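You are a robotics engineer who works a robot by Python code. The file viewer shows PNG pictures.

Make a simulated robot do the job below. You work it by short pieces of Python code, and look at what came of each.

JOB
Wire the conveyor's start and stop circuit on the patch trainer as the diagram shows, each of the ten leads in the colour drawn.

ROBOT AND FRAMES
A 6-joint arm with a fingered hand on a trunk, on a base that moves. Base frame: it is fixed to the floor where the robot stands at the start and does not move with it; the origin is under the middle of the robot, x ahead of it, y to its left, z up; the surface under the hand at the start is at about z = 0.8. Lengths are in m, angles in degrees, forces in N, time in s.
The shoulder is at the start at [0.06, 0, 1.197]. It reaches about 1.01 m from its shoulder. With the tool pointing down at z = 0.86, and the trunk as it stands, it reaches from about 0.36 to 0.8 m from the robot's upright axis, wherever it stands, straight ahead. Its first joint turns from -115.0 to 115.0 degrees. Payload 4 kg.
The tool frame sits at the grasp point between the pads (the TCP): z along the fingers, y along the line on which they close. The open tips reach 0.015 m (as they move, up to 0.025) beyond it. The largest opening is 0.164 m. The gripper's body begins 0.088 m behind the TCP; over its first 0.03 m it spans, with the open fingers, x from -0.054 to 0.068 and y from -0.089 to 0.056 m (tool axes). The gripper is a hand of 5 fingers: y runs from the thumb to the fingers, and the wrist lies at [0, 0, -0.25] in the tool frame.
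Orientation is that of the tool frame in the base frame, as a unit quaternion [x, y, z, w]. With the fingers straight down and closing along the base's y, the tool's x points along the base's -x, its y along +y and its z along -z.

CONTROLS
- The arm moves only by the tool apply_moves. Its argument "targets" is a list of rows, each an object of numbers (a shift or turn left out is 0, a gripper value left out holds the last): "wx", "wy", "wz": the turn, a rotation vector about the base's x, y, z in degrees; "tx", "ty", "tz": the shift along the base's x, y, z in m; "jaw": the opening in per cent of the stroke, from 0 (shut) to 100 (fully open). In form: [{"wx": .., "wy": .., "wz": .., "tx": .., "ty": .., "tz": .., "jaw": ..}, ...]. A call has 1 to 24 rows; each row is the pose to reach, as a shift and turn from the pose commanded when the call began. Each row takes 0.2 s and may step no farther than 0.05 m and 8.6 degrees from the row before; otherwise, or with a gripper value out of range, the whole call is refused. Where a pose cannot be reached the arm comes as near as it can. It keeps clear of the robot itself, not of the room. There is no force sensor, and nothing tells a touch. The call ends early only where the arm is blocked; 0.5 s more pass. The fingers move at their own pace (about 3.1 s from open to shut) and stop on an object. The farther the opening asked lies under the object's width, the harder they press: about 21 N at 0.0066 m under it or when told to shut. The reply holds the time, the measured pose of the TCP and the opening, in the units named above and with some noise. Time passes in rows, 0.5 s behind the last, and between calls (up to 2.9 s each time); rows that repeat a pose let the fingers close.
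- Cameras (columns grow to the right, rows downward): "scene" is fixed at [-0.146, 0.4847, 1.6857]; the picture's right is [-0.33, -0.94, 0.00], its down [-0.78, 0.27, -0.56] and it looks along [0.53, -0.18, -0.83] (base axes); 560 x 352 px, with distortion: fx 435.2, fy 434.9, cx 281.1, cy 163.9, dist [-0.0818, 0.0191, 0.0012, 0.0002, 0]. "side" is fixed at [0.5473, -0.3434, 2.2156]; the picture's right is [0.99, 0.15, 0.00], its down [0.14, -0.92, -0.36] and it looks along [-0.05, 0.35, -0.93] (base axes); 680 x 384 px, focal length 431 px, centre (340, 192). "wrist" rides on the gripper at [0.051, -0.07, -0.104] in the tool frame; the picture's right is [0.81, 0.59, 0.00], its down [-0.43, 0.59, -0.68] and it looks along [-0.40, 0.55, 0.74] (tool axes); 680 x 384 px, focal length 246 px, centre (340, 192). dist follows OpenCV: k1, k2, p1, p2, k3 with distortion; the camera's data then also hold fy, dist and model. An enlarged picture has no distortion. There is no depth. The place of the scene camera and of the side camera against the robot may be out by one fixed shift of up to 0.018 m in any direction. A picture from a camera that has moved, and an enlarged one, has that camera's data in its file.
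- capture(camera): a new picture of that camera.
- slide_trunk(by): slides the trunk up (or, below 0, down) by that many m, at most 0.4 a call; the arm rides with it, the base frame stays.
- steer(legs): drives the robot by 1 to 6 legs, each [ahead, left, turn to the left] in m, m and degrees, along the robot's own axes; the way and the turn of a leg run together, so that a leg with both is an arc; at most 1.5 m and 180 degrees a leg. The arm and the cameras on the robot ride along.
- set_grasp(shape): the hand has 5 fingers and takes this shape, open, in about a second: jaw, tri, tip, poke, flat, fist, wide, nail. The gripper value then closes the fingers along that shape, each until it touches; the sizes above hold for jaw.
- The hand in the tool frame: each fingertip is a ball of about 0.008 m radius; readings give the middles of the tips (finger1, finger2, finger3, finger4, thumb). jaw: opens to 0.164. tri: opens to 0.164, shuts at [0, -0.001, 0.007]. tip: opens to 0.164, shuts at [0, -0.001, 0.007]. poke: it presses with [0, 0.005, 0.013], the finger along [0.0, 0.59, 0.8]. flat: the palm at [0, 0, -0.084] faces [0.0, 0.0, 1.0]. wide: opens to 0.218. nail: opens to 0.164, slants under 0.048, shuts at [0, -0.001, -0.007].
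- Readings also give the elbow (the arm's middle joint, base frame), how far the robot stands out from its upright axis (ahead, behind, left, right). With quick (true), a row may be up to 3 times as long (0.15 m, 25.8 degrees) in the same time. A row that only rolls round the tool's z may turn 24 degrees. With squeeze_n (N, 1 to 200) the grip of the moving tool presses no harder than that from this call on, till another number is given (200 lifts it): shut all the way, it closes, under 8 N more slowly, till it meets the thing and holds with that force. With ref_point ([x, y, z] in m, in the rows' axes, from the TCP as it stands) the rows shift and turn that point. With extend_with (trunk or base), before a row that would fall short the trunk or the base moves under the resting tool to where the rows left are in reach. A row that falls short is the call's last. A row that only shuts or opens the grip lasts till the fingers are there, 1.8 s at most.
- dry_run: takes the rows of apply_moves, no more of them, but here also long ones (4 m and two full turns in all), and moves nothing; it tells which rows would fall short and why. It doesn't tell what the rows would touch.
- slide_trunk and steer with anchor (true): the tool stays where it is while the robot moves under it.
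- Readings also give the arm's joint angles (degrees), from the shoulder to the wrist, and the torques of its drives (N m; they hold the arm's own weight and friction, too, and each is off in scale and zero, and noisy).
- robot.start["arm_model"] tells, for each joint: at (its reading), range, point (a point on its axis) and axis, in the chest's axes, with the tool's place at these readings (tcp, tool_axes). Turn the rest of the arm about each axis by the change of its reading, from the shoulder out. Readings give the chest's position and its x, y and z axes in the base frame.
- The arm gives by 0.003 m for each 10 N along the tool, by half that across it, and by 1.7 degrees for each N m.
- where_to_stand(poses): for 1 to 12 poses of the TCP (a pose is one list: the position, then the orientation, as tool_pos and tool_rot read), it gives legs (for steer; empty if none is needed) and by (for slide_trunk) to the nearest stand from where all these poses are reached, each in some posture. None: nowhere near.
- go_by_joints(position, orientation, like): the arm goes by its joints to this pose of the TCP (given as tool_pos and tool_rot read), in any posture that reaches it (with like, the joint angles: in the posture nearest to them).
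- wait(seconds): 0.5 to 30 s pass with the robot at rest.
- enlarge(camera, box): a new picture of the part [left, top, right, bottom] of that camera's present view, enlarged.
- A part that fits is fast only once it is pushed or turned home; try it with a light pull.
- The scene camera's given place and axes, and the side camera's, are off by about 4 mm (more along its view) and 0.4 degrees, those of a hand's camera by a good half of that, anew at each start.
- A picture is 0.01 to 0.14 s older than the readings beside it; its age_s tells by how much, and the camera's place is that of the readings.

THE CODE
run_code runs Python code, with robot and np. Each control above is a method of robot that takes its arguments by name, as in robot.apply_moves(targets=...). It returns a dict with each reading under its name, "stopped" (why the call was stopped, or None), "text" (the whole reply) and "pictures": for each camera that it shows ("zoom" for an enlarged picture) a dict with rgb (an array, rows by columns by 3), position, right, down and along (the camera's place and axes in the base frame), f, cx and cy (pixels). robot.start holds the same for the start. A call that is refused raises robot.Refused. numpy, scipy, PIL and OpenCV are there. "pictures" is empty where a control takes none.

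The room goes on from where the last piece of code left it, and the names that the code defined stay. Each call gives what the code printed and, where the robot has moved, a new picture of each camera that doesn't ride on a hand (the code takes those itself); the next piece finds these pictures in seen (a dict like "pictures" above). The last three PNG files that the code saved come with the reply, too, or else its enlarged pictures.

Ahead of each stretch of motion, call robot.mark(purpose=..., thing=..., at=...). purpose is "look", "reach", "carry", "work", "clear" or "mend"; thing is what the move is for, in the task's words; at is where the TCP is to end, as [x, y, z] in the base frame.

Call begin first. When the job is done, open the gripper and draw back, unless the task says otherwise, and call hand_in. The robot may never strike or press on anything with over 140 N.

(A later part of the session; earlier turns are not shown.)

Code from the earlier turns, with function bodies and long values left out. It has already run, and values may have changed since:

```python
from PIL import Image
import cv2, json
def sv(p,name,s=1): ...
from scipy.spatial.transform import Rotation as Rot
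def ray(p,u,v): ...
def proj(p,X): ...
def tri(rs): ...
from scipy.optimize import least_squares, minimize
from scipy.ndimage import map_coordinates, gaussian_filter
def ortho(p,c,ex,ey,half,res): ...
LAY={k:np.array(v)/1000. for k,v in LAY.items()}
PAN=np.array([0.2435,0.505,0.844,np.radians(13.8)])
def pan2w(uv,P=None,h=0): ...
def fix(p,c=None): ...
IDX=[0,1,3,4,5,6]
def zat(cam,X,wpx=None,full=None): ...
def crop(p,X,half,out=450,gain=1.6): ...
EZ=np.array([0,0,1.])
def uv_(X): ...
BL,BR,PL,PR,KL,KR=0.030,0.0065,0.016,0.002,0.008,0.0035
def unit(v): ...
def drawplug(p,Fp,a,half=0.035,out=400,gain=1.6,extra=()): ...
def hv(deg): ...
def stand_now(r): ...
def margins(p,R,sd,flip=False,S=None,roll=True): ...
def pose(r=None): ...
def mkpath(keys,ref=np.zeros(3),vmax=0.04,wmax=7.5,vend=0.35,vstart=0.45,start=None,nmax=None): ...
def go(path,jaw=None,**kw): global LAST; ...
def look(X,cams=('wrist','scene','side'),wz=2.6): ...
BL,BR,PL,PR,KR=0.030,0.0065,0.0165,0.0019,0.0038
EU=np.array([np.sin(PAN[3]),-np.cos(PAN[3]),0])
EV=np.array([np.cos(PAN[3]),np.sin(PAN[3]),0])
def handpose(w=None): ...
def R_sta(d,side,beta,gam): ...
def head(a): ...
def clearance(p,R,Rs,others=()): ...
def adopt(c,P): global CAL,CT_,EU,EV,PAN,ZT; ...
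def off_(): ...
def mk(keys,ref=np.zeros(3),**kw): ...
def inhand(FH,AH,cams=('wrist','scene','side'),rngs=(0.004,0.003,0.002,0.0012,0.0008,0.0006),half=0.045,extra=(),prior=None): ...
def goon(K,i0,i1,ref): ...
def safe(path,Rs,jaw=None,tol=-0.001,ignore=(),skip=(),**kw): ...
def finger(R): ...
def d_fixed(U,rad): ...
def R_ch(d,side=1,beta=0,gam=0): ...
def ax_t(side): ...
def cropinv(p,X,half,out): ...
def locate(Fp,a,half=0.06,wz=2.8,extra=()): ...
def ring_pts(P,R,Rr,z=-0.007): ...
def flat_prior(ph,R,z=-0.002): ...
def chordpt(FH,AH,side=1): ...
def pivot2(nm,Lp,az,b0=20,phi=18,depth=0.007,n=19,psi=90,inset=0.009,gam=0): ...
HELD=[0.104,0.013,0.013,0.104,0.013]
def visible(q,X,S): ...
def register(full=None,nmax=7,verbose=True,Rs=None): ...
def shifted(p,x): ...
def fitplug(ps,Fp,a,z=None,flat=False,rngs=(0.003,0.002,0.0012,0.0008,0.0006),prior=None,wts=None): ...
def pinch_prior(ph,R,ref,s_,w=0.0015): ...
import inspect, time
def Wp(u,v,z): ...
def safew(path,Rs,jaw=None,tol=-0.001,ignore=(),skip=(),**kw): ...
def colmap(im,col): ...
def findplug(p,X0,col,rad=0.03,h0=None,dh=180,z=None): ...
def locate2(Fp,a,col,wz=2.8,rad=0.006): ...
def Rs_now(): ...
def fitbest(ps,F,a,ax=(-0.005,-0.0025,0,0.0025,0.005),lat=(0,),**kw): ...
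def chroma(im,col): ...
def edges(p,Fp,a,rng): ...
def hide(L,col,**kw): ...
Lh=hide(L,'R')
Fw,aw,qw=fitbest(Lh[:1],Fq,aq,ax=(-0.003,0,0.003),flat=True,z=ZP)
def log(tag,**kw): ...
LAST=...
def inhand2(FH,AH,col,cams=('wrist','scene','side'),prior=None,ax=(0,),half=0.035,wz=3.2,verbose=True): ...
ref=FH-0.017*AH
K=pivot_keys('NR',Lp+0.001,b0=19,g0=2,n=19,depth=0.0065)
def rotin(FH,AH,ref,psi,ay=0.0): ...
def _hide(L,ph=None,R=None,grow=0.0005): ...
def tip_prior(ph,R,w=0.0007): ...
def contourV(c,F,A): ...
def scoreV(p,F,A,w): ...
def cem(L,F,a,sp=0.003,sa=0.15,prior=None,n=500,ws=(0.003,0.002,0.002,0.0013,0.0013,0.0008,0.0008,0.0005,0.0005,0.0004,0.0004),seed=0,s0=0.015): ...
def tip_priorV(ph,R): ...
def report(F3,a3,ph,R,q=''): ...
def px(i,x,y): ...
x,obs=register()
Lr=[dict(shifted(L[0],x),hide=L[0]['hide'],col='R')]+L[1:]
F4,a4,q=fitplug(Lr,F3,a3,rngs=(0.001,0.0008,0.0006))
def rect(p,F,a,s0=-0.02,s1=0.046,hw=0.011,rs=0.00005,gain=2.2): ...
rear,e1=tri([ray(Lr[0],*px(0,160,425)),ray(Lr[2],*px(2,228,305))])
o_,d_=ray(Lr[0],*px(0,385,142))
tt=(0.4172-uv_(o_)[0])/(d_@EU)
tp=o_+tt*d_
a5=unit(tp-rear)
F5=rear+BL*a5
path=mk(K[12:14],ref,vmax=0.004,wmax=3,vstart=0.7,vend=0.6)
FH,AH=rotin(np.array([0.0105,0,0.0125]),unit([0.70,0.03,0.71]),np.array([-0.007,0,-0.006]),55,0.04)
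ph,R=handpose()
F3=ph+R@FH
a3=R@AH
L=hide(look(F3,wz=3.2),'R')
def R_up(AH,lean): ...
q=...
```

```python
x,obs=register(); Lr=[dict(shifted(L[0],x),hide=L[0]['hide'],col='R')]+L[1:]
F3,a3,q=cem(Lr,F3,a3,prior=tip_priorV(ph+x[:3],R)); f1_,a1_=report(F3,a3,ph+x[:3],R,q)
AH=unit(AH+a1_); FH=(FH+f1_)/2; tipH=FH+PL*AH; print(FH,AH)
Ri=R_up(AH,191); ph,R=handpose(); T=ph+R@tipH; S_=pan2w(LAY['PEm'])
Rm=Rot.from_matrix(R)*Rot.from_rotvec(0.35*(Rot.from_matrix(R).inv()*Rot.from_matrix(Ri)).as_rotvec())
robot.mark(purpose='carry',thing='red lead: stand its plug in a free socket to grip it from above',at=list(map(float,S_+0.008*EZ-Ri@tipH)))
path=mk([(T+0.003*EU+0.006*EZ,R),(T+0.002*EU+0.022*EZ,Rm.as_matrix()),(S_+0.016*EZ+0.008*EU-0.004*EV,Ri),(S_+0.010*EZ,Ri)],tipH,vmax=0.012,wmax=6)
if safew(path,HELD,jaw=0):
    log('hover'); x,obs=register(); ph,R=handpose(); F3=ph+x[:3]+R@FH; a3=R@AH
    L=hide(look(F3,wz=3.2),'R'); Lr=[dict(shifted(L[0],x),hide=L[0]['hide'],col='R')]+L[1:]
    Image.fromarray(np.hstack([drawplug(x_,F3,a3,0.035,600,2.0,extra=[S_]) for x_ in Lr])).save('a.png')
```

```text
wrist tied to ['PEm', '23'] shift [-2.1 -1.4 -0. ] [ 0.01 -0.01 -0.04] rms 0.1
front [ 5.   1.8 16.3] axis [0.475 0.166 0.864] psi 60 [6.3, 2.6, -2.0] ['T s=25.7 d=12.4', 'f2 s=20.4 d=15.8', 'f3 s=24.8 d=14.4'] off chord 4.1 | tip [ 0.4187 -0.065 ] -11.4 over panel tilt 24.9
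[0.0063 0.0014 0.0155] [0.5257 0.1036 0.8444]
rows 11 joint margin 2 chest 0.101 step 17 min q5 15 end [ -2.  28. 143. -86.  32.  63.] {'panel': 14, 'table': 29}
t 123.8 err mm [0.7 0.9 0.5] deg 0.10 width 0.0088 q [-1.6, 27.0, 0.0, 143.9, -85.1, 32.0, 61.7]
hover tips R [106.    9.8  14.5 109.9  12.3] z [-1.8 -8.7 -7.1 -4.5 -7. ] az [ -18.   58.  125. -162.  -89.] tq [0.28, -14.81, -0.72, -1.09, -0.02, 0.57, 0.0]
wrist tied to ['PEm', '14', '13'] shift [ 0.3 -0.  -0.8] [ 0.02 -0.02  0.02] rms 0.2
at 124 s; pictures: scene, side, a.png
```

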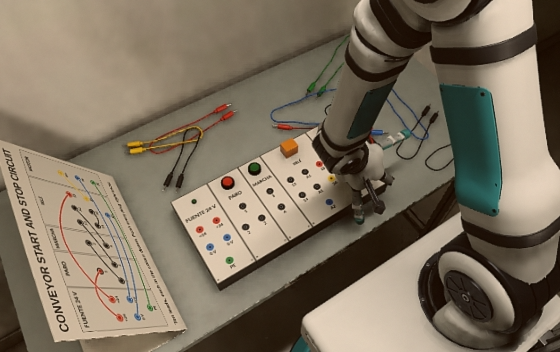

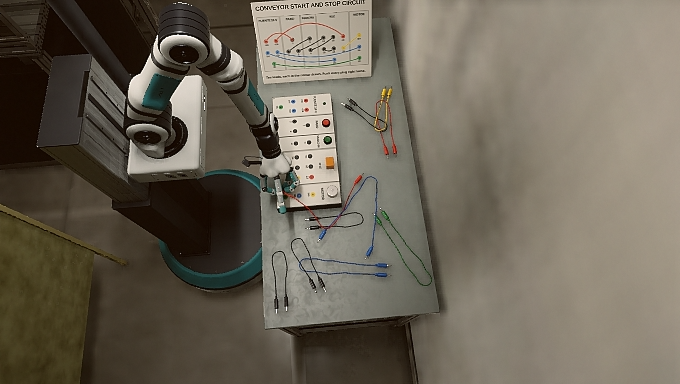

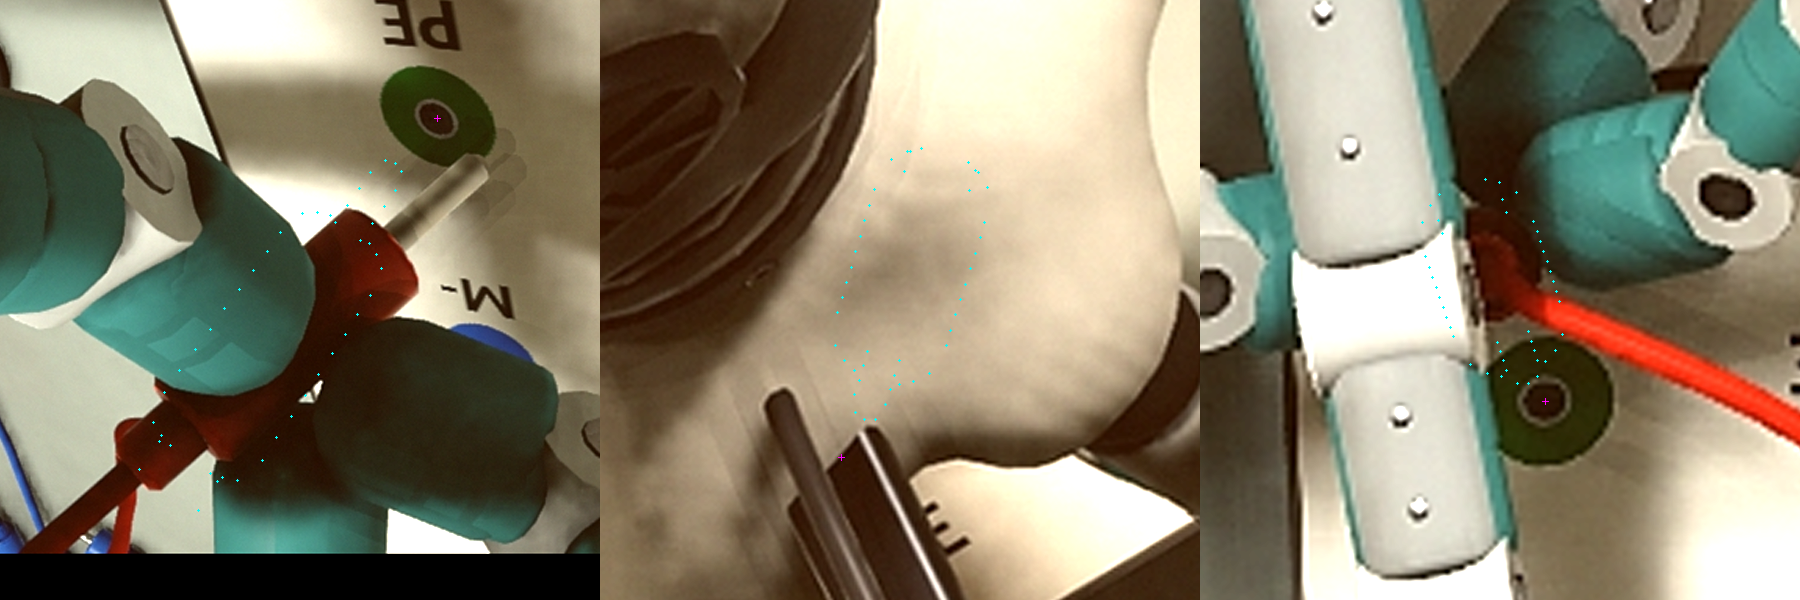

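```python
F3,a3,q=cem(Lr,ph+x[:3]+R@np.array([0.012,0.003,0.008]),R@unit([0.8,0.15,0.57]),prior=tip_priorV(ph+x[:3],R)); FH,AH=report(F3,a3,ph+x[:3],R,q)
z=zat('wrist',F3+PL*a3,113); zq=shifted(z,x)
im=ortho(zq,S_+0.004*EV-0.004*EU,EU,-EV,0.024,0.00006).astype(float)
g=np.log(im.sum(-1)+10); hp=np.clip((gaussian_filter(g,3)-gaussian_filter(g,30))*900+128,0,255).astype(np.uint8)
Image.fromarray(np.hstack([np.clip(im*2.2,0,255).astype(np.uint8),np.repeat(hp[...,None],3,2)])).save('a.png')
Image.fromarray(np.hstack([rect(Lr[0],F3,a3,rs=0.00007)[:,:900],cv2.resize(drawplug(Lr[2],F3,a3,0.02,500,2.5),(315,315))[:rect(Lr[0],F3,a3,rs=0.00007).shape[0]]])).save('b.png')
print(uv_(zq['position']),uv_(S_))
```

```text
front [12.6  1.7 10.9] axis [0.828 0.123 0.547] psi 33 [8.8, 0.0, 2.8] ['T s=21.7 d=14.0', 'f2 s=16.0 d=15.0', 'f3 s=25.8 d=14.0'] off chord 5.9 | tip [ 0.3624 -0.0526] 13.2 over panel tilt 24.5
[ 0.3021 -0.1437  0.9552] [ 0.3759 -0.0471  0.8408]
at 124 s; pictures: a.png, b.png
```

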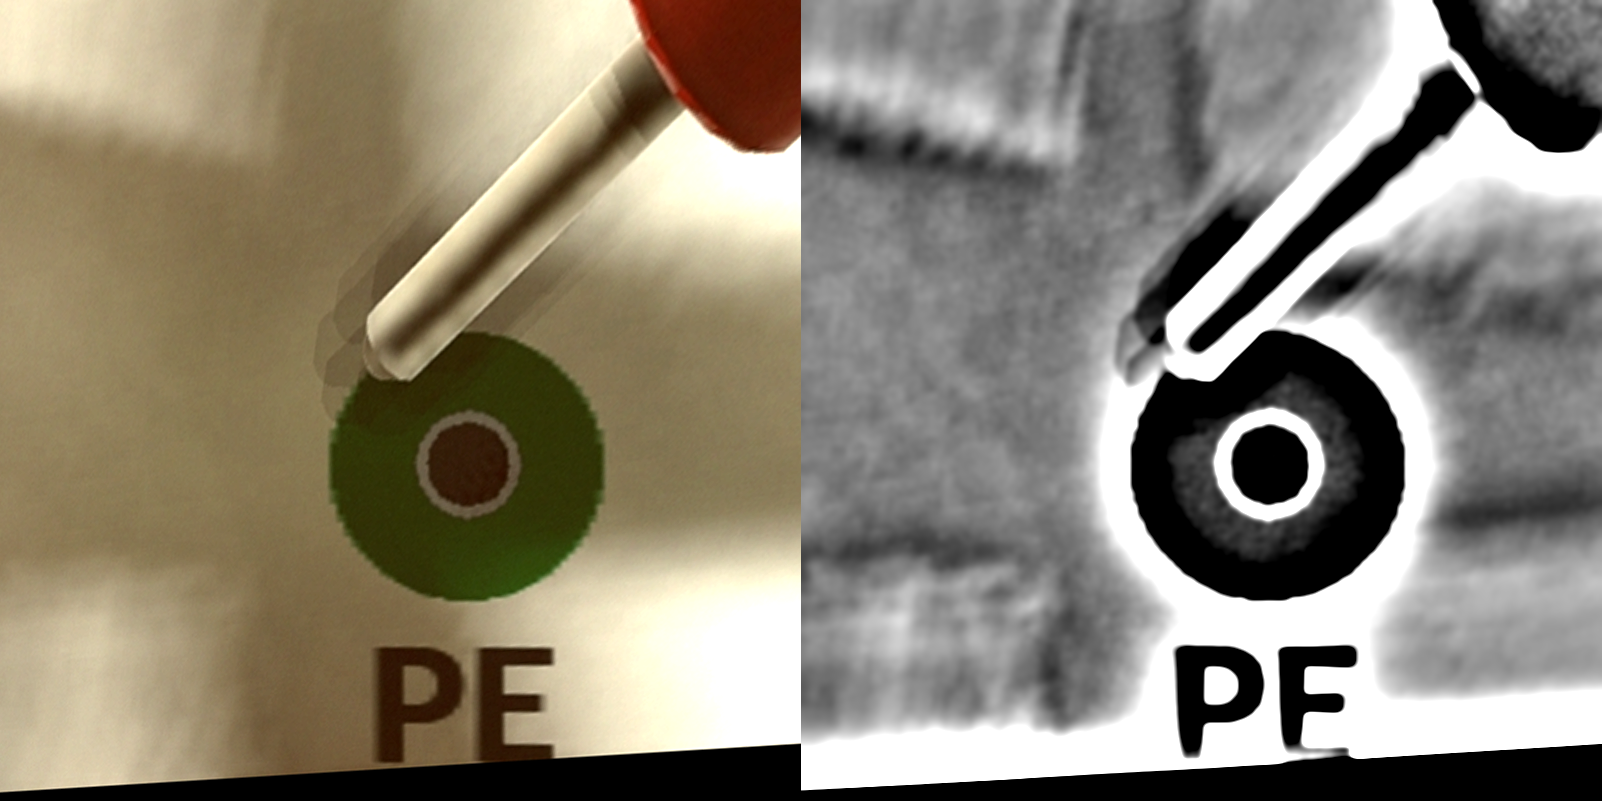

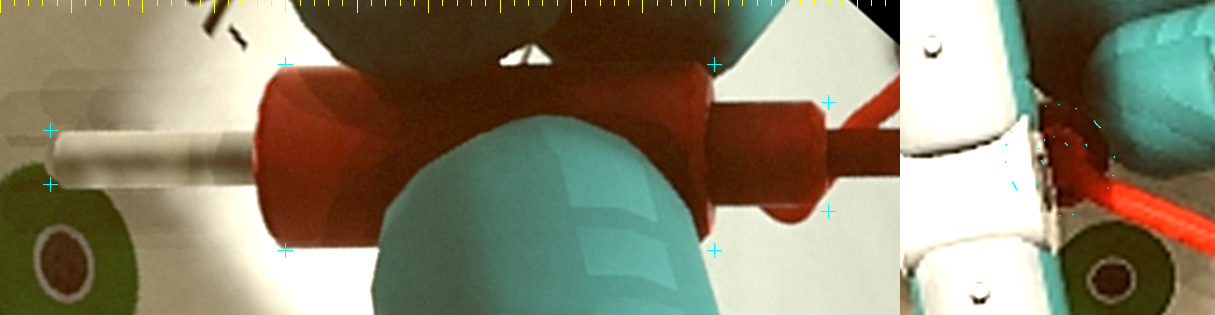

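```python
def wview(FH,AH,col,S_=None,fit=True,sp=0.001,sa=0.05,cams=('wrist','side','scene'),half=0.03):
    """tie the wrist view to the panel, fit the held plug; gives hand pose (tied), plug pose, pictures"""
    x,obs=register(); ph,R=handpose(); ph=ph+x[:3]; F3=ph+R@FH; a3=R@AH
    L=hide(look(F3,cams,wz=3.2),col,ph=ph,R=R); L[0]=dict(shifted(L[0],x),hide=L[0]['hide'],col=col)
    if fit:
        F3,a3,q=cem(L,F3,a3,sp=sp,sa=sa,prior=tip_priorV(ph,R),n=300,ws=(0.0015,0.001,0.0008,0.0006,0.0005,0.0004,0.0004)); FH,AH=report(F3,a3,ph,R,q)
    return dict(x=x,ph=ph,R=R,F=F3,a=a3,FH=FH,AH=AH,L=L,cam=L[0]['position'])
def holeview(V,S_,half=0.012,out=450):
    z=shifted(zat('wrist',S_+0.004*EZ,113),V['x']); im,M=crop(z,S_+0.003*EZ,half,out,1.0)
    im=np.clip(255*(im/np.percentile(im,97))**0.9,0,255).astype(np.uint8)
    for X,c in ((S_,(255,0,255)),(V['F']+PL*V['a'],(0,255,255))):
        u=M@np.r_[proj(z,X),1]; cv2.drawMarker(im,(int(u[0]),int(u[1])),c,cv2.MARKER_CROSS,9,1)
    return im
def shift_by(d,n=None,step=0.004,R=None,jaw=None,**kw):
    p,R0=pose(); n=n or max(1,int(np.ceil(np.linalg.norm(d)/step)))
    return go([(p+np.asarray(d)*(i+1)/n,R0) for i in range(n)],jaw,**kw)
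T=F3+PL*a3; dray=unit(T-zq['position']); print(dray,uv_(T))
goal=S_-dray*0.0035/abs(dray[2]); d=goal-T
robot.mark(purpose='work',thing='red lead: stand its plug in a free socket',at=list(map(float,pose()[0]+d)))
p,R0=pose(); go(mkpath([(p+d*[0.8,0.8,0.4],R0),(p+d,R0)],vmax=0.005))
V=wview(FH,AH,'R'); Image.fromarray(np.hstack([holeview(V,S_),drawplug(V['L'][0],V['F'],V['a'],0.035,450,2.0),drawplug(V['L'][1],V['F'],V['a'],0.025,450,2.0,extra=[S_])])).save('a.png')
```

```text
[ 0.6906 -0.2473 -0.6797] [ 0.3624 -0.0526  0.854 ]
t 125.2 err mm [ 0.3 -0.3  0. ] deg 0.11 width 0.0084 q [0.6, 29.1, 0.0, 143.1, -89.3, 31.5, 64.0]
wrist tied to ['A2', 'PEm', '13'] shift [-0.1  0.3 -0.3] [ 0.07 -0.06 -0.05] rms 0.3
front [12.2  1.8 11.5] axis [0.816 0.125 0.564] psi 34 [6.1, 5.0, 0.0] ['T s=21.9 d=14.2', 'f2 s=16.3 d=15.3', 'f3 s=25.9 d=14.0'] off chord 6.2 | tip [ 0.3751 -0.0502] 3.1 over panel tilt 23.4
at 125 s; pictures: scene, side, a.png
```

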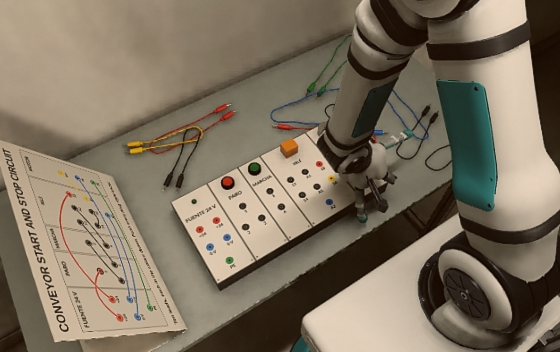

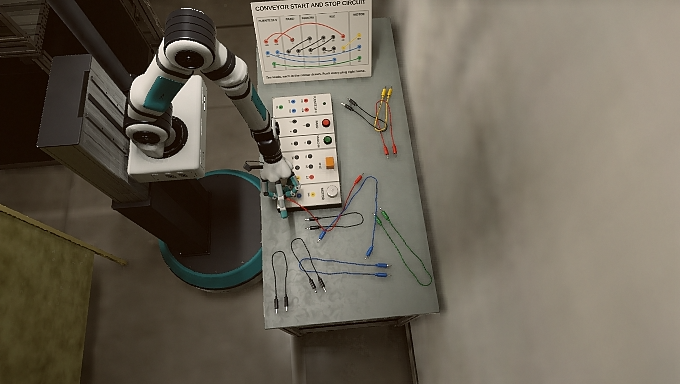

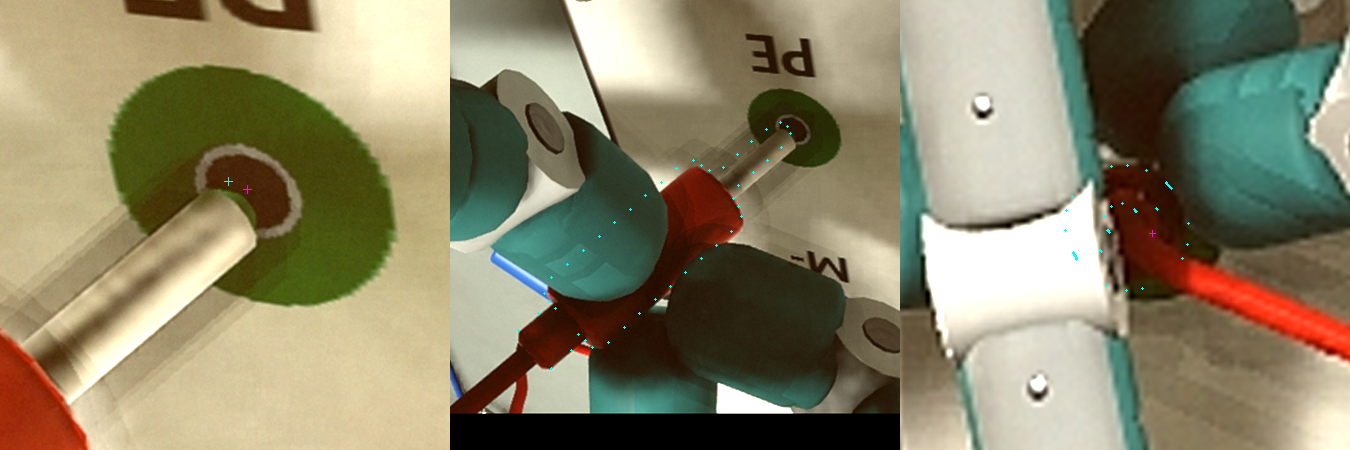

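```python
PL=0.0162; RF=0.98
def contour(p,Fp,a,n=11):
    c=p['position']; v=unit(Fp-0.015*a-c); e=unit(np.cross(a,v)); w=np.cross(e,a); w=w if w@v<0 else -w
    P=[];N=[];T=[]
    def side(s0,s1,r,n,tag):
        for s in np.linspace(s0,s1,n):
            X=Fp-s*a; d=np.linalg.norm((c-X)-((c-X)@a)*a); sn=r/d; cs=np.sqrt(1-sn*sn)
            for g in (1,-1):
                nn=g*e*cs+w*sn; P.append(X+r*nn); N.append(nn); T.append(tag)
    side(0.001,BL-0.001,BR*RF,n,0); side(-PL+0.0015,-0.005,0.002*RF,6,1); side(BL+0.004,BL+KL-0.001,0.00375*RF,3,2)
    fv=a@v<0
    for t in np.radians([-60,-45,-30,30,45,60]):
        nn=np.sin(t)*e+np.cos(t)*w
        P.append(Fp+0.006*(nn if not fv else np.sin(t)*e-np.cos(t)*w)); N.append(a); T.append(3)
    for t in np.radians([-65,-50,50,65]):
        nn=np.sin(t)*e+np.cos(t)*w
        P.append(Fp-BL*a+0.006*(nn if fv else np.sin(t)*e-np.cos(t)*w)); N.append(-a); T.append(3)
    for t in np.radians([-40,0,40]):
        nn=np.sin(t)*e+np.cos(t)*w*(-1 if fv else 1); P.append(Fp+0.016*a+0.0014*nn); N.append(a); T.append(4)
    return np.array(P),np.array(N),np.array(T)
def refine(V,rngs=(0.0015,0.001,0.0007,0.0005,0.0004),wd=0.0004):
    F,a,c=V['F'],V['a'],V['cam']; d1=unit(F+PL*a-c); d2=unit(F-0.028*a-c); T1=F+PL*a; T2=F-0.028*a
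    F2,a2,q=fitplug(V['L'][:1],F,a,rngs=rngs,prior=lambda f,b:np.array([d1@(f+PL*b-T1)/(2*wd),d2@(f-0.028*b-T2)/wd]))
    V=dict(V,F=F2,a=a2); V['FH'],V['AH']=report(F2,a2,V['ph'],V['R'],q); return V
V=refine(V)
Image.fromarray(np.hstack([holeview(V,S_),drawplug(V['L'][0],V['F'],V['a'],0.033,600,2.0)[75:525]])).save('a.png')
T=V['F']+PL*V['a']; dray=unit(T-V['cam']); hit=T+dray*(PAN[2]-T[2])/dray[2]; print('ray hits panel off the hole by',np.round((uv_(hit)-uv_(S_))*1000,2))
```

```text
front [12.   3.1 11.7] axis [0.804 0.164 0.572] psi 35 (35, 36) ['T s=22.6 d=14.6', 'f2 s=16.3 d=15.0', 'f3 s=25.6 d=13.6'] off chord 6.0 | tip [ 0.375  -0.0482] 3.1 over panel tilt 22.8
ray hits panel off the hole by [0.94 1.75 0.  ]
at 125 s; pictures: a.png
```

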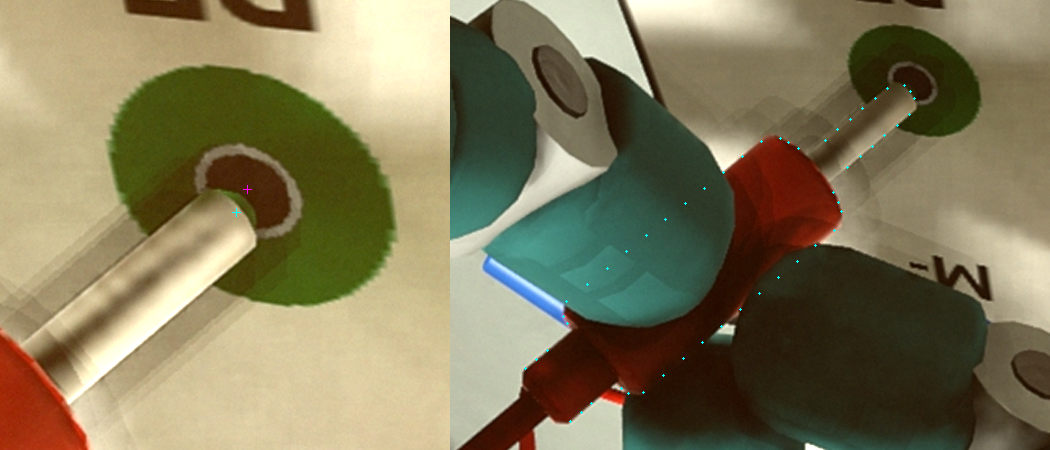

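```python
def aim(V,S_,depth):
    """shift that takes the tip along the camera's line of sight to that depth in the hole"""
    T=V['F']+PL*V['a']; dr=unit(T-V['cam']); return S_+dr*depth/abs(dr[2])*0.3-depth*0.7*EZ-T
d=aim(V,S_,0.0008); print(np.round(d*1000,1))
shift_by(d,2)
def step_view(V,col='R',S=None,wd=0.0006):
    V2=wview(V['FH'],V['AH'],col,fit=False); V2=refine(V2,rngs=(0.003,0.002,0.0015,0.001,0.0007,0.0005,0.0004),wd=wd)
    S=S_ if S is None else S
    return V2,np.hstack([holeview(V2,S),drawplug(V2['L'][0],V2['F'],V2['a'],0.036,450,2.0),drawplug(V2['L'][1],V2['F'],V2['a'],0.025,450,2.0,extra=[S])])
V,im=step_view(V); Image.fromarray(im).save('a.png'); log('mouth')
```

```text
[ 1.5 -0.7 -3.9]
t 126.1 err mm [-0.5 -1.1 -1.5] deg 0.00 width 0.0084 q [0.9, 29.9, 0.0, 142.7, -90.3, 31.5, 65.0]
wrist tied to ['A2', 'PEm', '13'] shift [-1.   1.   0.1] [ 0.05 -0.03 -0.1 ] rms 0.2
front [11.7  3.6 12.2] axis [0.798 0.168 0.578] psi 35 (38, 39) ['T s=22.8 d=15.1', 'f2 s=16.4 d=15.1', 'f3 s=25.6 d=13.4'] off chord 6.3 | tip [ 0.3765 -0.0468] -1.1 over panel tilt 22.4
mouth tips R [106.    9.8  14.5 109.9  12.3] z [-1.8 -8.7 -7.1 -4.5 -7. ] az [ -18.   58.  125. -162.  -89.] tq [0.04, -14.79, -0.63, -1.22, -0.16, 0.57, 0.06]
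at 126 s; pictures: scene, side, a.png
```

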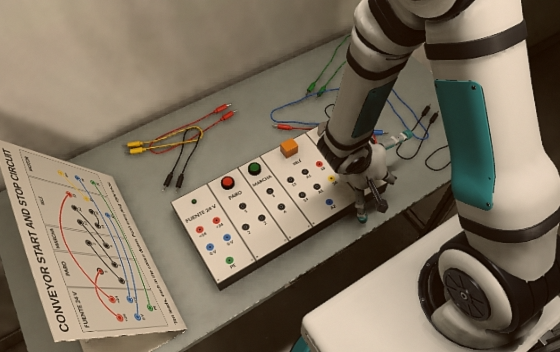

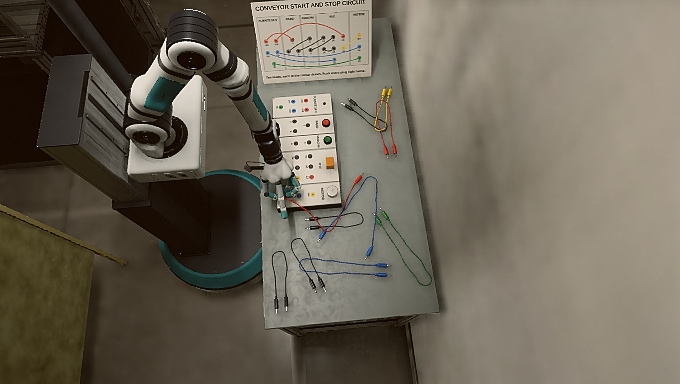

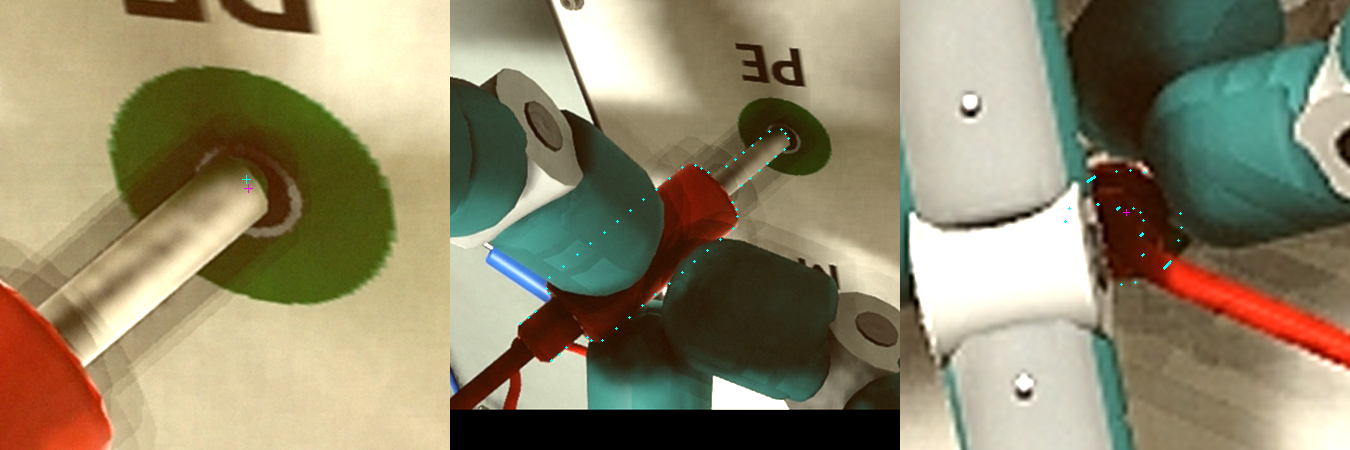

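```python
def redepth(V,dd):
    V=dict(V); c=V['cam']; T1=V['F']+PL*V['a']; T2=V['F']-0.028*V['a']
    T1=T1+unit(T1-c)*dd[0]; T2=T2+unit(T2-c)*dd[1]; V['a']=unit(T1-T2); V['F']=T1-PL*V['a']
    V['FH'],V['AH']=V['R'].T@(V['F']-V['ph']),V['R'].T@V['a']; return V
V=redepth(V,(-0.003,-0.0025)); report(V['F'],V['a'],V['ph'],V['R'])
d=aim(V,S_,0.0010); print(np.round(d*1000,1))
def nudge(d,n=1,w=None,jaw=None,**kw):
    """small shift counted from the last commanded pose"""
    global LAST
    rows=[dict(tx=float(d[0]*(i+1)/n),ty=float(d[1]*(i+1)/n),tz=float(d[2]*(i+1)/n),**({} if jaw is None else {'jaw':jaw})) for i in range(n)]
    LAST=robot.apply_moves(targets=rows,**kw); print('t',LAST['clock'],'width',LAST['gripper_width'],LAST['stopped'] or '')
nudge(d,2)
V,im=step_view(V,wd=0.0002); Image.fromarray(im).save('a.png'); log('mouth')
```

```text
front [12.2  2.1  9.7] axis [0.801 0.165 0.575] psi 35  ['T s=21.5 d=12.9', 'f2 s=15.1 d=14.0', 'f3 s=24.4 d=14.1'] off chord 4.4 | tip [ 0.3753 -0.0486] 0.9 over panel tilt 22.6
[ 1.9 -0.3 -1.9]
t 126.9 width 0.0084 
wrist tied to ['A2', 'PEm', '13'] shift [-0.2  0.5 -0.1] [-0.05  0.   -0.13] rms 0.3
front [12.4  2.2  9.9] axis [0.8   0.17  0.575] psi 35 (32, 32) ['T s=21.9 d=12.8', 'f2 s=15.4 d=14.0', 'f3 s=24.6 d=14.2'] off chord 4.4 | tip [ 0.3759 -0.0464] -0.8 over panel tilt 22.6
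mouth tips R [106.    9.8  14.5 109.9  12.3] z [-1.8 -8.7 -7.1 -4.5 -7. ] az [ -18.   58.  125. -162.  -89.] tq [-0.33, -15.77, -0.6, -0.93, -0.12, 0.63, 0.04]
at 127 s; pictures: scene, side, a.png
```

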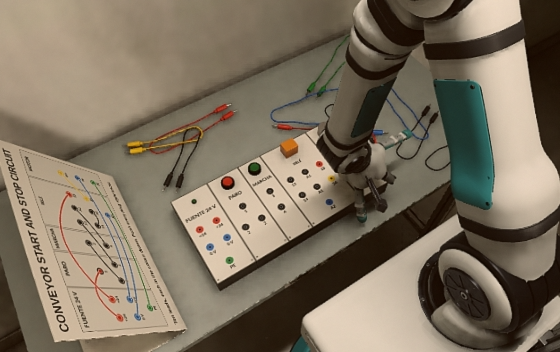

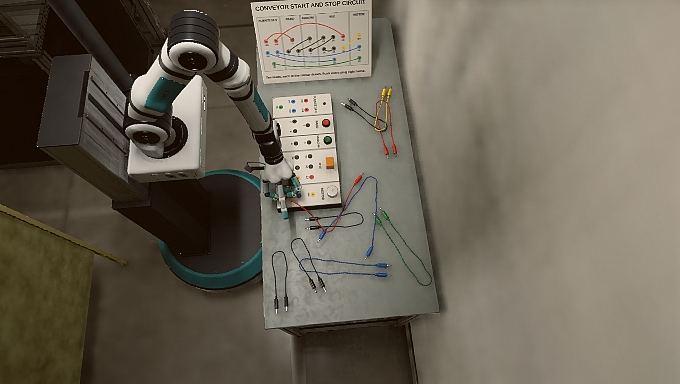

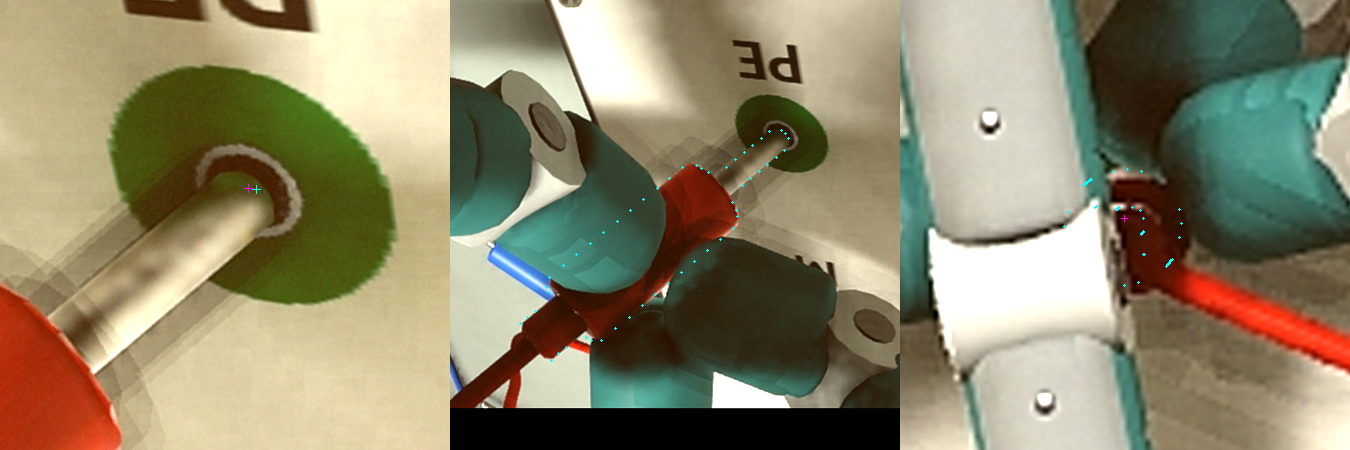

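```python
def over(V,S_,tilt,depth,s=0.023):
    """shift of the hand that puts the pinch over the hole: plug at that tilt (same heading), tip at that depth"""
    a=V['a']; h=unit([a[0],a[1],0]); a2=np.sin(np.radians(tilt))*h-np.cos(np.radians(tilt))*EZ
    mouth=S_-0.001*EZ; return mouth-(PL+s-(depth-0.001))*a2-(V['F']-s*a)
d=over(V,S_,20.5,0.0025); print(np.round(d*1000,1),head(V['a']))
nudge(d,2)
V,im=step_view(V,wd=0.0002); Image.fromarray(im).save('a.png'); log('mouth')
```

```text
[-1.4  1.5 -1.1] -170.46484315554753
t 127.8 width 0.008 
wrist tied to ['A2', 'PEm', '13'] shift [-1.   0.4 -0.3] [-0.    0.01 -0.04] rms 0.1
front [11.2  2.3  9.5] axis [0.798 0.192 0.571] psi 35 (28, 30) ['T s=20.9 d=12.9', 'f2 s=14.6 d=13.6', 'f3 s=22.9 d=15.5'] off chord 4.8 | tip [ 0.3749 -0.0475] -2.4 over panel tilt 22.9
mouth tips R [106.    8.6  15.5 109.9  12.3] z [-1.8 -8.8 -6.7 -4.5 -7. ] az [ -18.   55.  123. -162.  -89.] tq [0.27, -15.54, -0.86, -0.74, -0.12, 0.7, 0.11]
at 128 s; pictures: scene, side, a.png
```

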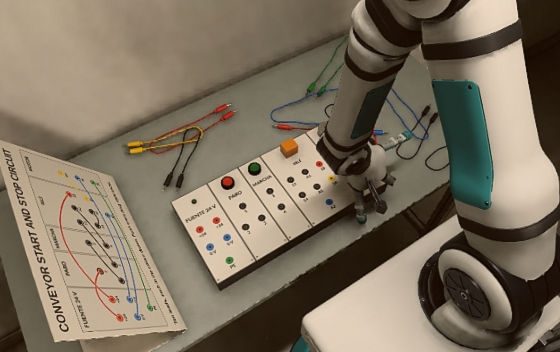

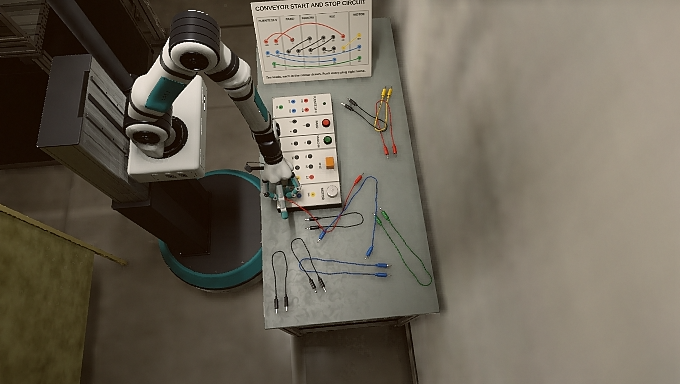

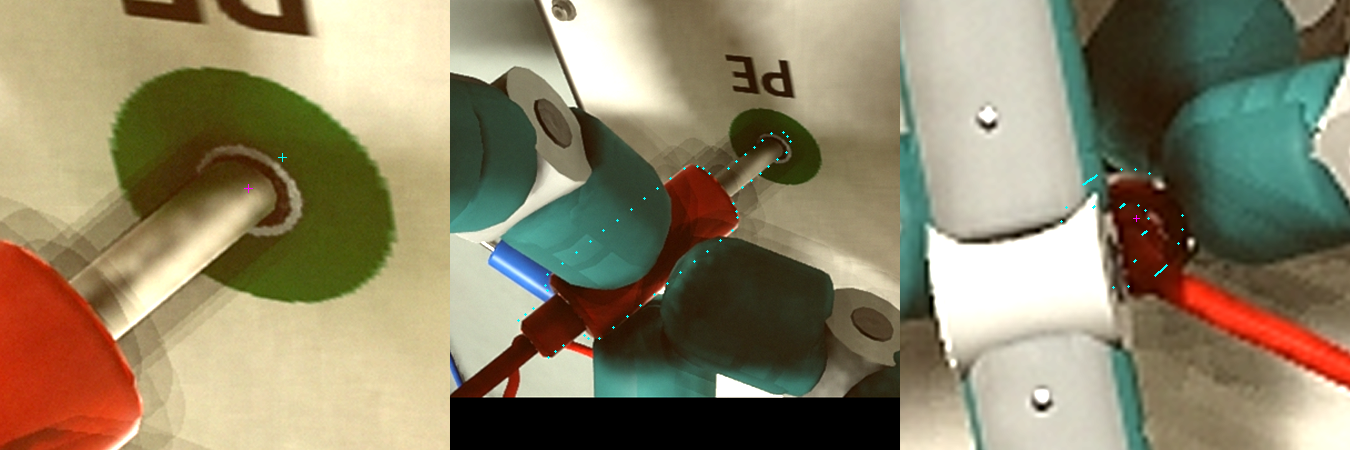

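```python
def refine_in(V,S,rngs=(0.004,0.003,0.002,0.0015,0.001,0.0007,0.0005,0.0004),wd=0.0008):
    """as refine, for a plug whose pin is in the hole S"""
    F,a,c=V['F'],V['a'],V['cam']; d2=unit(F-0.025*a-c); T2=F-0.025*a; p=V['L'][0]; h0=p['hide']
    p=dict(p,hide=lambda P:h0(P)|(P[:,2]<PAN[2]+0.001))
    def pr(f,b):
        m=f+b*(PAN[2]-0.001-f[2])/b[2]; return np.r_[(m-S)[:2]/0.0002,d2@(f-0.025*b-T2)/wd]
    F2,a2,q=fitplug([p],F,a,rngs=rngs,prior=pr)
    V=dict(V,F=F2,a=a2); V['FH'],V['AH']=report(F2,a2,V['ph'],V['R'],q); return V
def in_view(V,S,col='R',s=0.023,wd=0.0008):
    pin=V['FH']-s*V['AH']; V2=wview(V['FH'],V['AH'],col,fit=False)
    P=V2['ph']+V2['R']@pin; V2['a']=unit(S-0.001*EZ-P); V2['F']=P+s*V2['a']
    V2=refine_in(V2,S,wd=wd); print('lean heading %.0f'%head(V2['a']))
    return V2,np.hstack([holeview(V2,S),drawplug(V2['L'][0],V2['F'],V2['a'],0.036,450,2.0),drawplug(V2['L'][1],V2['F'],V2['a'],0.025,450,2.0,extra=[S])])
V=refine_in(V,S_)
d=over(V,S_,11,0.0045); print(np.round(d*1000,1))
nudge(d,4); V,im1=in_view(V,S_); log('in')
Image.fromarray(im1).save('a.png')
```

```text
front [11.1  2.6 10.1] axis [0.802 0.183 0.569] psi 35 (25, 29) ['T s=21.1 d=13.6', 'f2 s=14.9 d=13.9', 'f3 s=23.3 d=15.1'] off chord 5.3 | tip [ 0.3752 -0.0472] -2.8 over panel tilt 23.0
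[-2.9  7.2  0.8]
t 128.9 width 0.0072 
wrist tied to ['PEm', 'M+', '13'] shift [-0.5  0.4 -0.6] [ 0.04 -0.01 -0.04] rms 0.1
front [ 7.5  1.7 13.3] axis [0.682 0.077 0.727] psi 47 (30, 31) ['T s=20.8 d=15.1', 'f2 s=16.6 d=15.2', 'f3 s=24.6 d=13.4'] off chord 5.8 | tip [ 0.3755 -0.0473] -3.4 over panel tilt 11.4
lean heading -152
in tips R [106.    8.9  14.9 109.9  12.3] z [-1.8 -8.6 -7.4 -4.5 -7. ] az [ -18.   48.  121. -162.  -89.] tq [0.21, -15.43, -0.98, -0.24, 0.01, 0.59, 0.06]
at 129 s; pictures: scene, side, a.png
```

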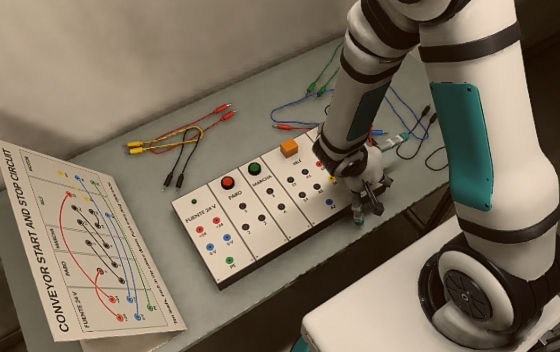

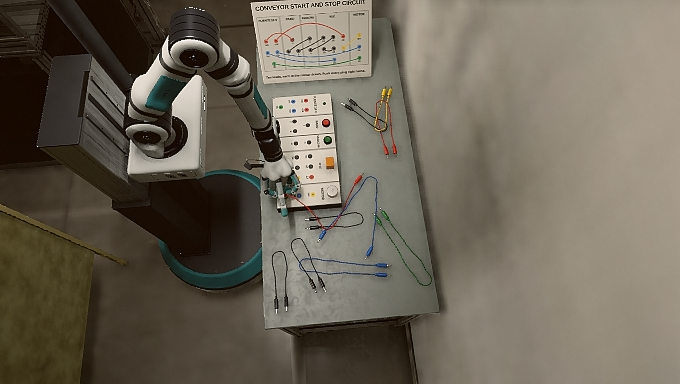

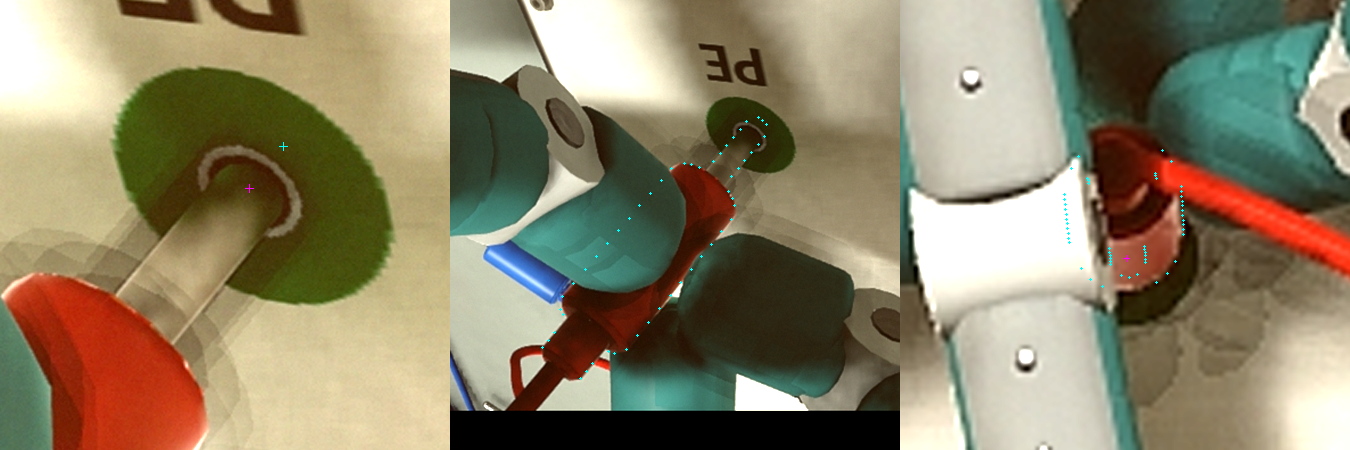

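```python
def recentre(V,S,s=0.023):
    """depth of the pinch along the wrist ray set so that thumb and finger are equally far from the axis"""
    ft=np.array(LAST['fingertips'])@V['R'].T+V['ph']; P=V['F']-s*V['a']; dr=unit(P-V['cam']); m=S-0.001*EZ
    def f(t):
        a=unit(m-P-t*dr); d=[np.linalg.norm(np.cross(ft[i]-m,a)) for i in (4,2)]; return d[0]-d[1]+0.0008
    t=least_squares(lambda t:f(t[0])*1000,[0.],x_scale=1e-3).x[0]; P2=P+t*dr; V=dict(V); V['a']=unit(m-P2); V['F']=P2+s*V['a']
    V['FH'],V['AH']=report(V['F'],V['a'],V['ph'],V['R'],'depth %.1f'%(t*1000)); return V
V=recentre(V,S_)
d=over(V,S_,0,0.006); print(np.round(d*1000,1))
nudge(d,4); V,im1=in_view(V,S_,wd=0.0003); log('in')
Image.fromarray(im1).save('a.png')
```

```text
front [ 7.6  1.2 12.4] axis [0.646 0.104 0.756] psi 49 depth -2.1 ['T s=20.8 d=13.4', 'f2 s=16.4 d=14.3', 'f3 s=23.6 d=14.2'] off chord 4.4 | tip [ 0.3757 -0.0472] -2.8 over panel tilt 8.7
[-3.2  4.7 -2.8]
t 130.2 width 0.0073 
wrist tied to ['PEm', '14', '13', 'M+'] shift [ 0.3 -0.2 -0.4] [ 0.1   0.01 -0.01] rms 0.3
front [ 3.4  1.  13.9] axis [0.513 0.088 0.854] psi 59 (31, 31) ['T s=20.6 d=14.1', 'f2 s=17.8 d=15.4', 'f3 s=22.8 d=14.0'] off chord 4.9 | tip [ 0.3761 -0.0471] -4.8 over panel tilt 1.3
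lean heading -32
in tips R [106.    9.2  14.9 109.9  12.3] z [-1.8 -8.6 -7.4 -4.5 -7. ] az [ -18.   57.  121. -162.  -89.] tq [-0.35, -15.08, -0.79, -0.32, -0.06, 0.45, 0.09]
at 130 s; pictures: scene, side, a.png
```

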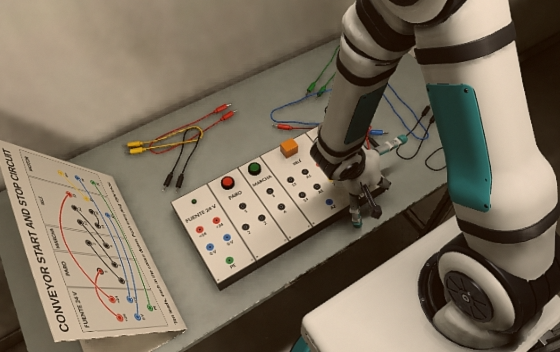

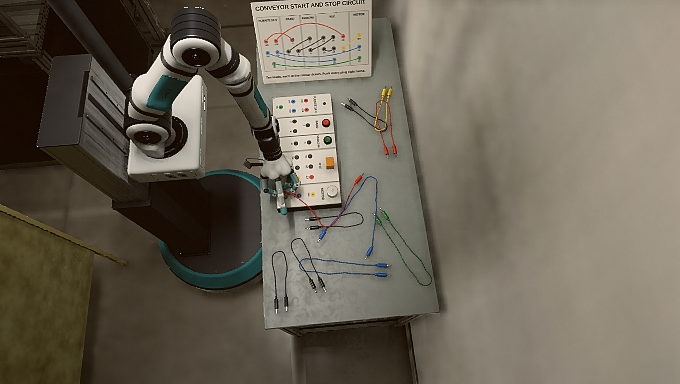

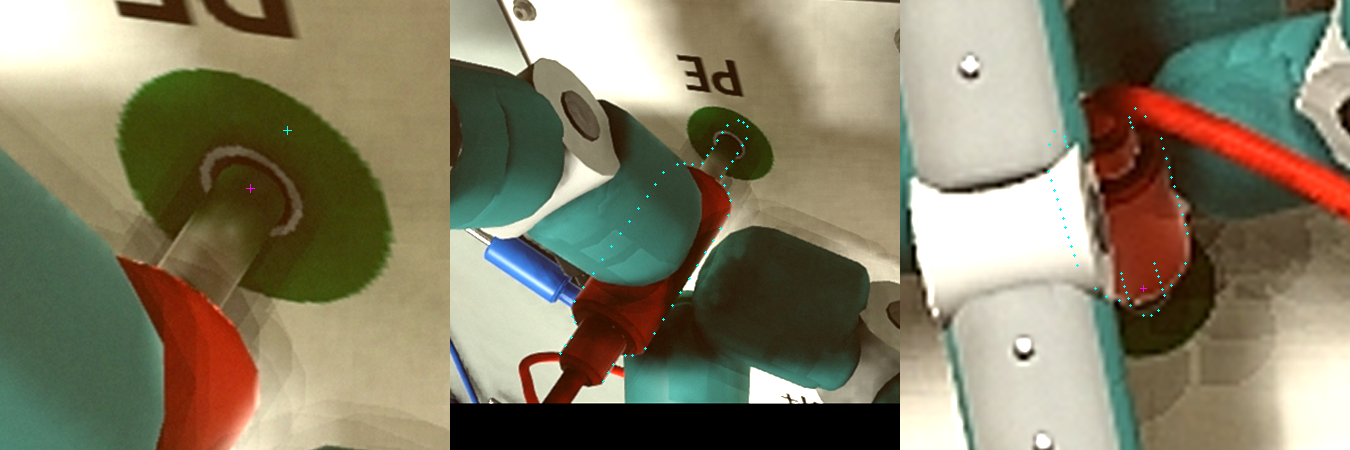

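```python
d=over(V,S_,0,0.0088); print(np.round(d*1000,1))
nudge(d,3); V,im1=in_view(V,S_,wd=0.0003); log('in')
Image.fromarray(im1).save('a.png')
```

```text
[-0.3 -0.6 -4. ]
t 130.9 width 0.0076 
wrist tied to ['PEm', '14', '13', 'M+'] shift [-1.5  0.2  0.3] [ 0.05 -0.   -0.05] rms 0.2
front [ 2.4  1.9 11.4] axis [0.562 0.109 0.82 ] psi 55 (26, 30) ['T s=17.8 d=15.1', 'f2 s=13.6 d=15.9', 'f3 s=19.9 d=13.3'] off chord 5.4 | tip [ 0.3758 -0.0472] -5.9 over panel tilt 2.6
lean heading -163
in tips R [106.    9.1  14.9 109.9  12.3] z [-1.8 -8.6 -7.4 -4.5 -7. ] az [ -18.   44.  121. -162.  -89.] tq [0.15, -14.42, -1.23, -0.71, -0.08, 0.39, 0.07]
at 131 s; pictures: scene, side, a.png
```

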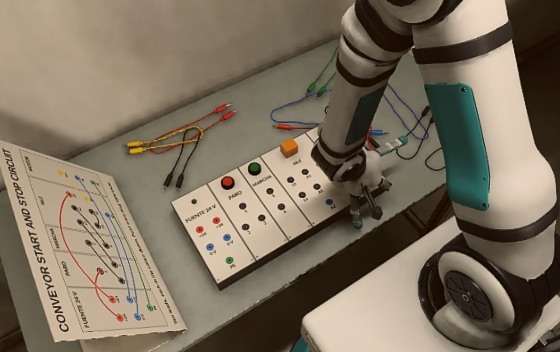

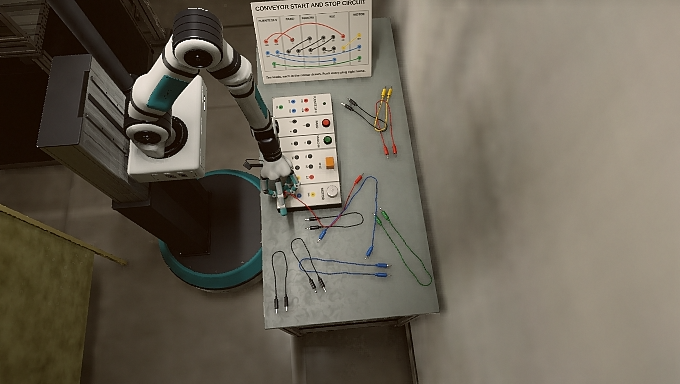

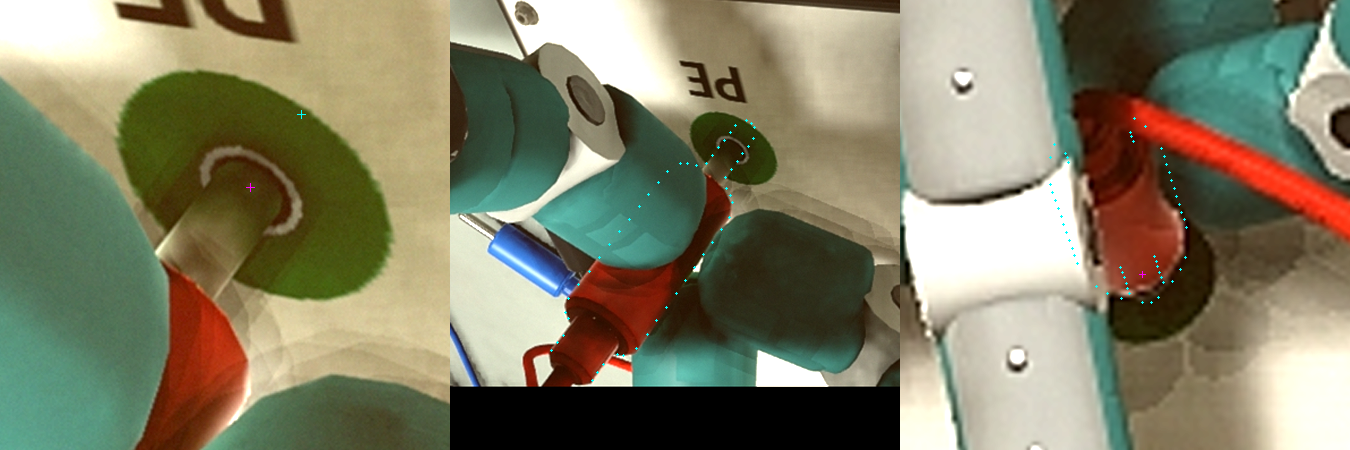

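```python
print(clearance(V['ph']-0.005*EZ,V['R'],[0.099,0.013,0.013,0.099,0.013]))
LAST=robot.apply_moves(targets=[{'jaw':0}],squeeze_n=12); log('squeezed'); print(LAST['clock'],LAST['gripper_width'])
V,im0=in_view(V,S_,s=0.019,wd=0.0003)
Image.fromarray(im0).save('a.png')
```

```text
{'panel': (5, 11), 'table': (3, 0)}
squeezed tips R [101.2   7.3  14.9 103.8  11.1] z [ 0.8 -9.5 -7.4  0.8 -5.8] az [ -18.   49.  121. -162.  -89.] tq [-0.36, -15.17, -1.07, -0.41, -0.07, 0.3, 0.07]
131.8 0.0061
wrist tied to ['PEm', '14', '13', 'M+'] shift [-1.5  0.2  0.3] [ 0.05 -0.01 -0.05] rms 0.2
front [ 2.1  2.  10.7] axis [0.573 0.096 0.814] psi 54 (24, 25) ['T s=15.8 d=14.1', 'f2 s=14.6 d=14.7', 'f3 s=19.3 d=12.9'] off chord 5.2 | tip [ 0.3757 -0.0472] -5.4 over panel tilt 3.4
lean heading -150
at 132 s; pictures: scene, side, a.png
```

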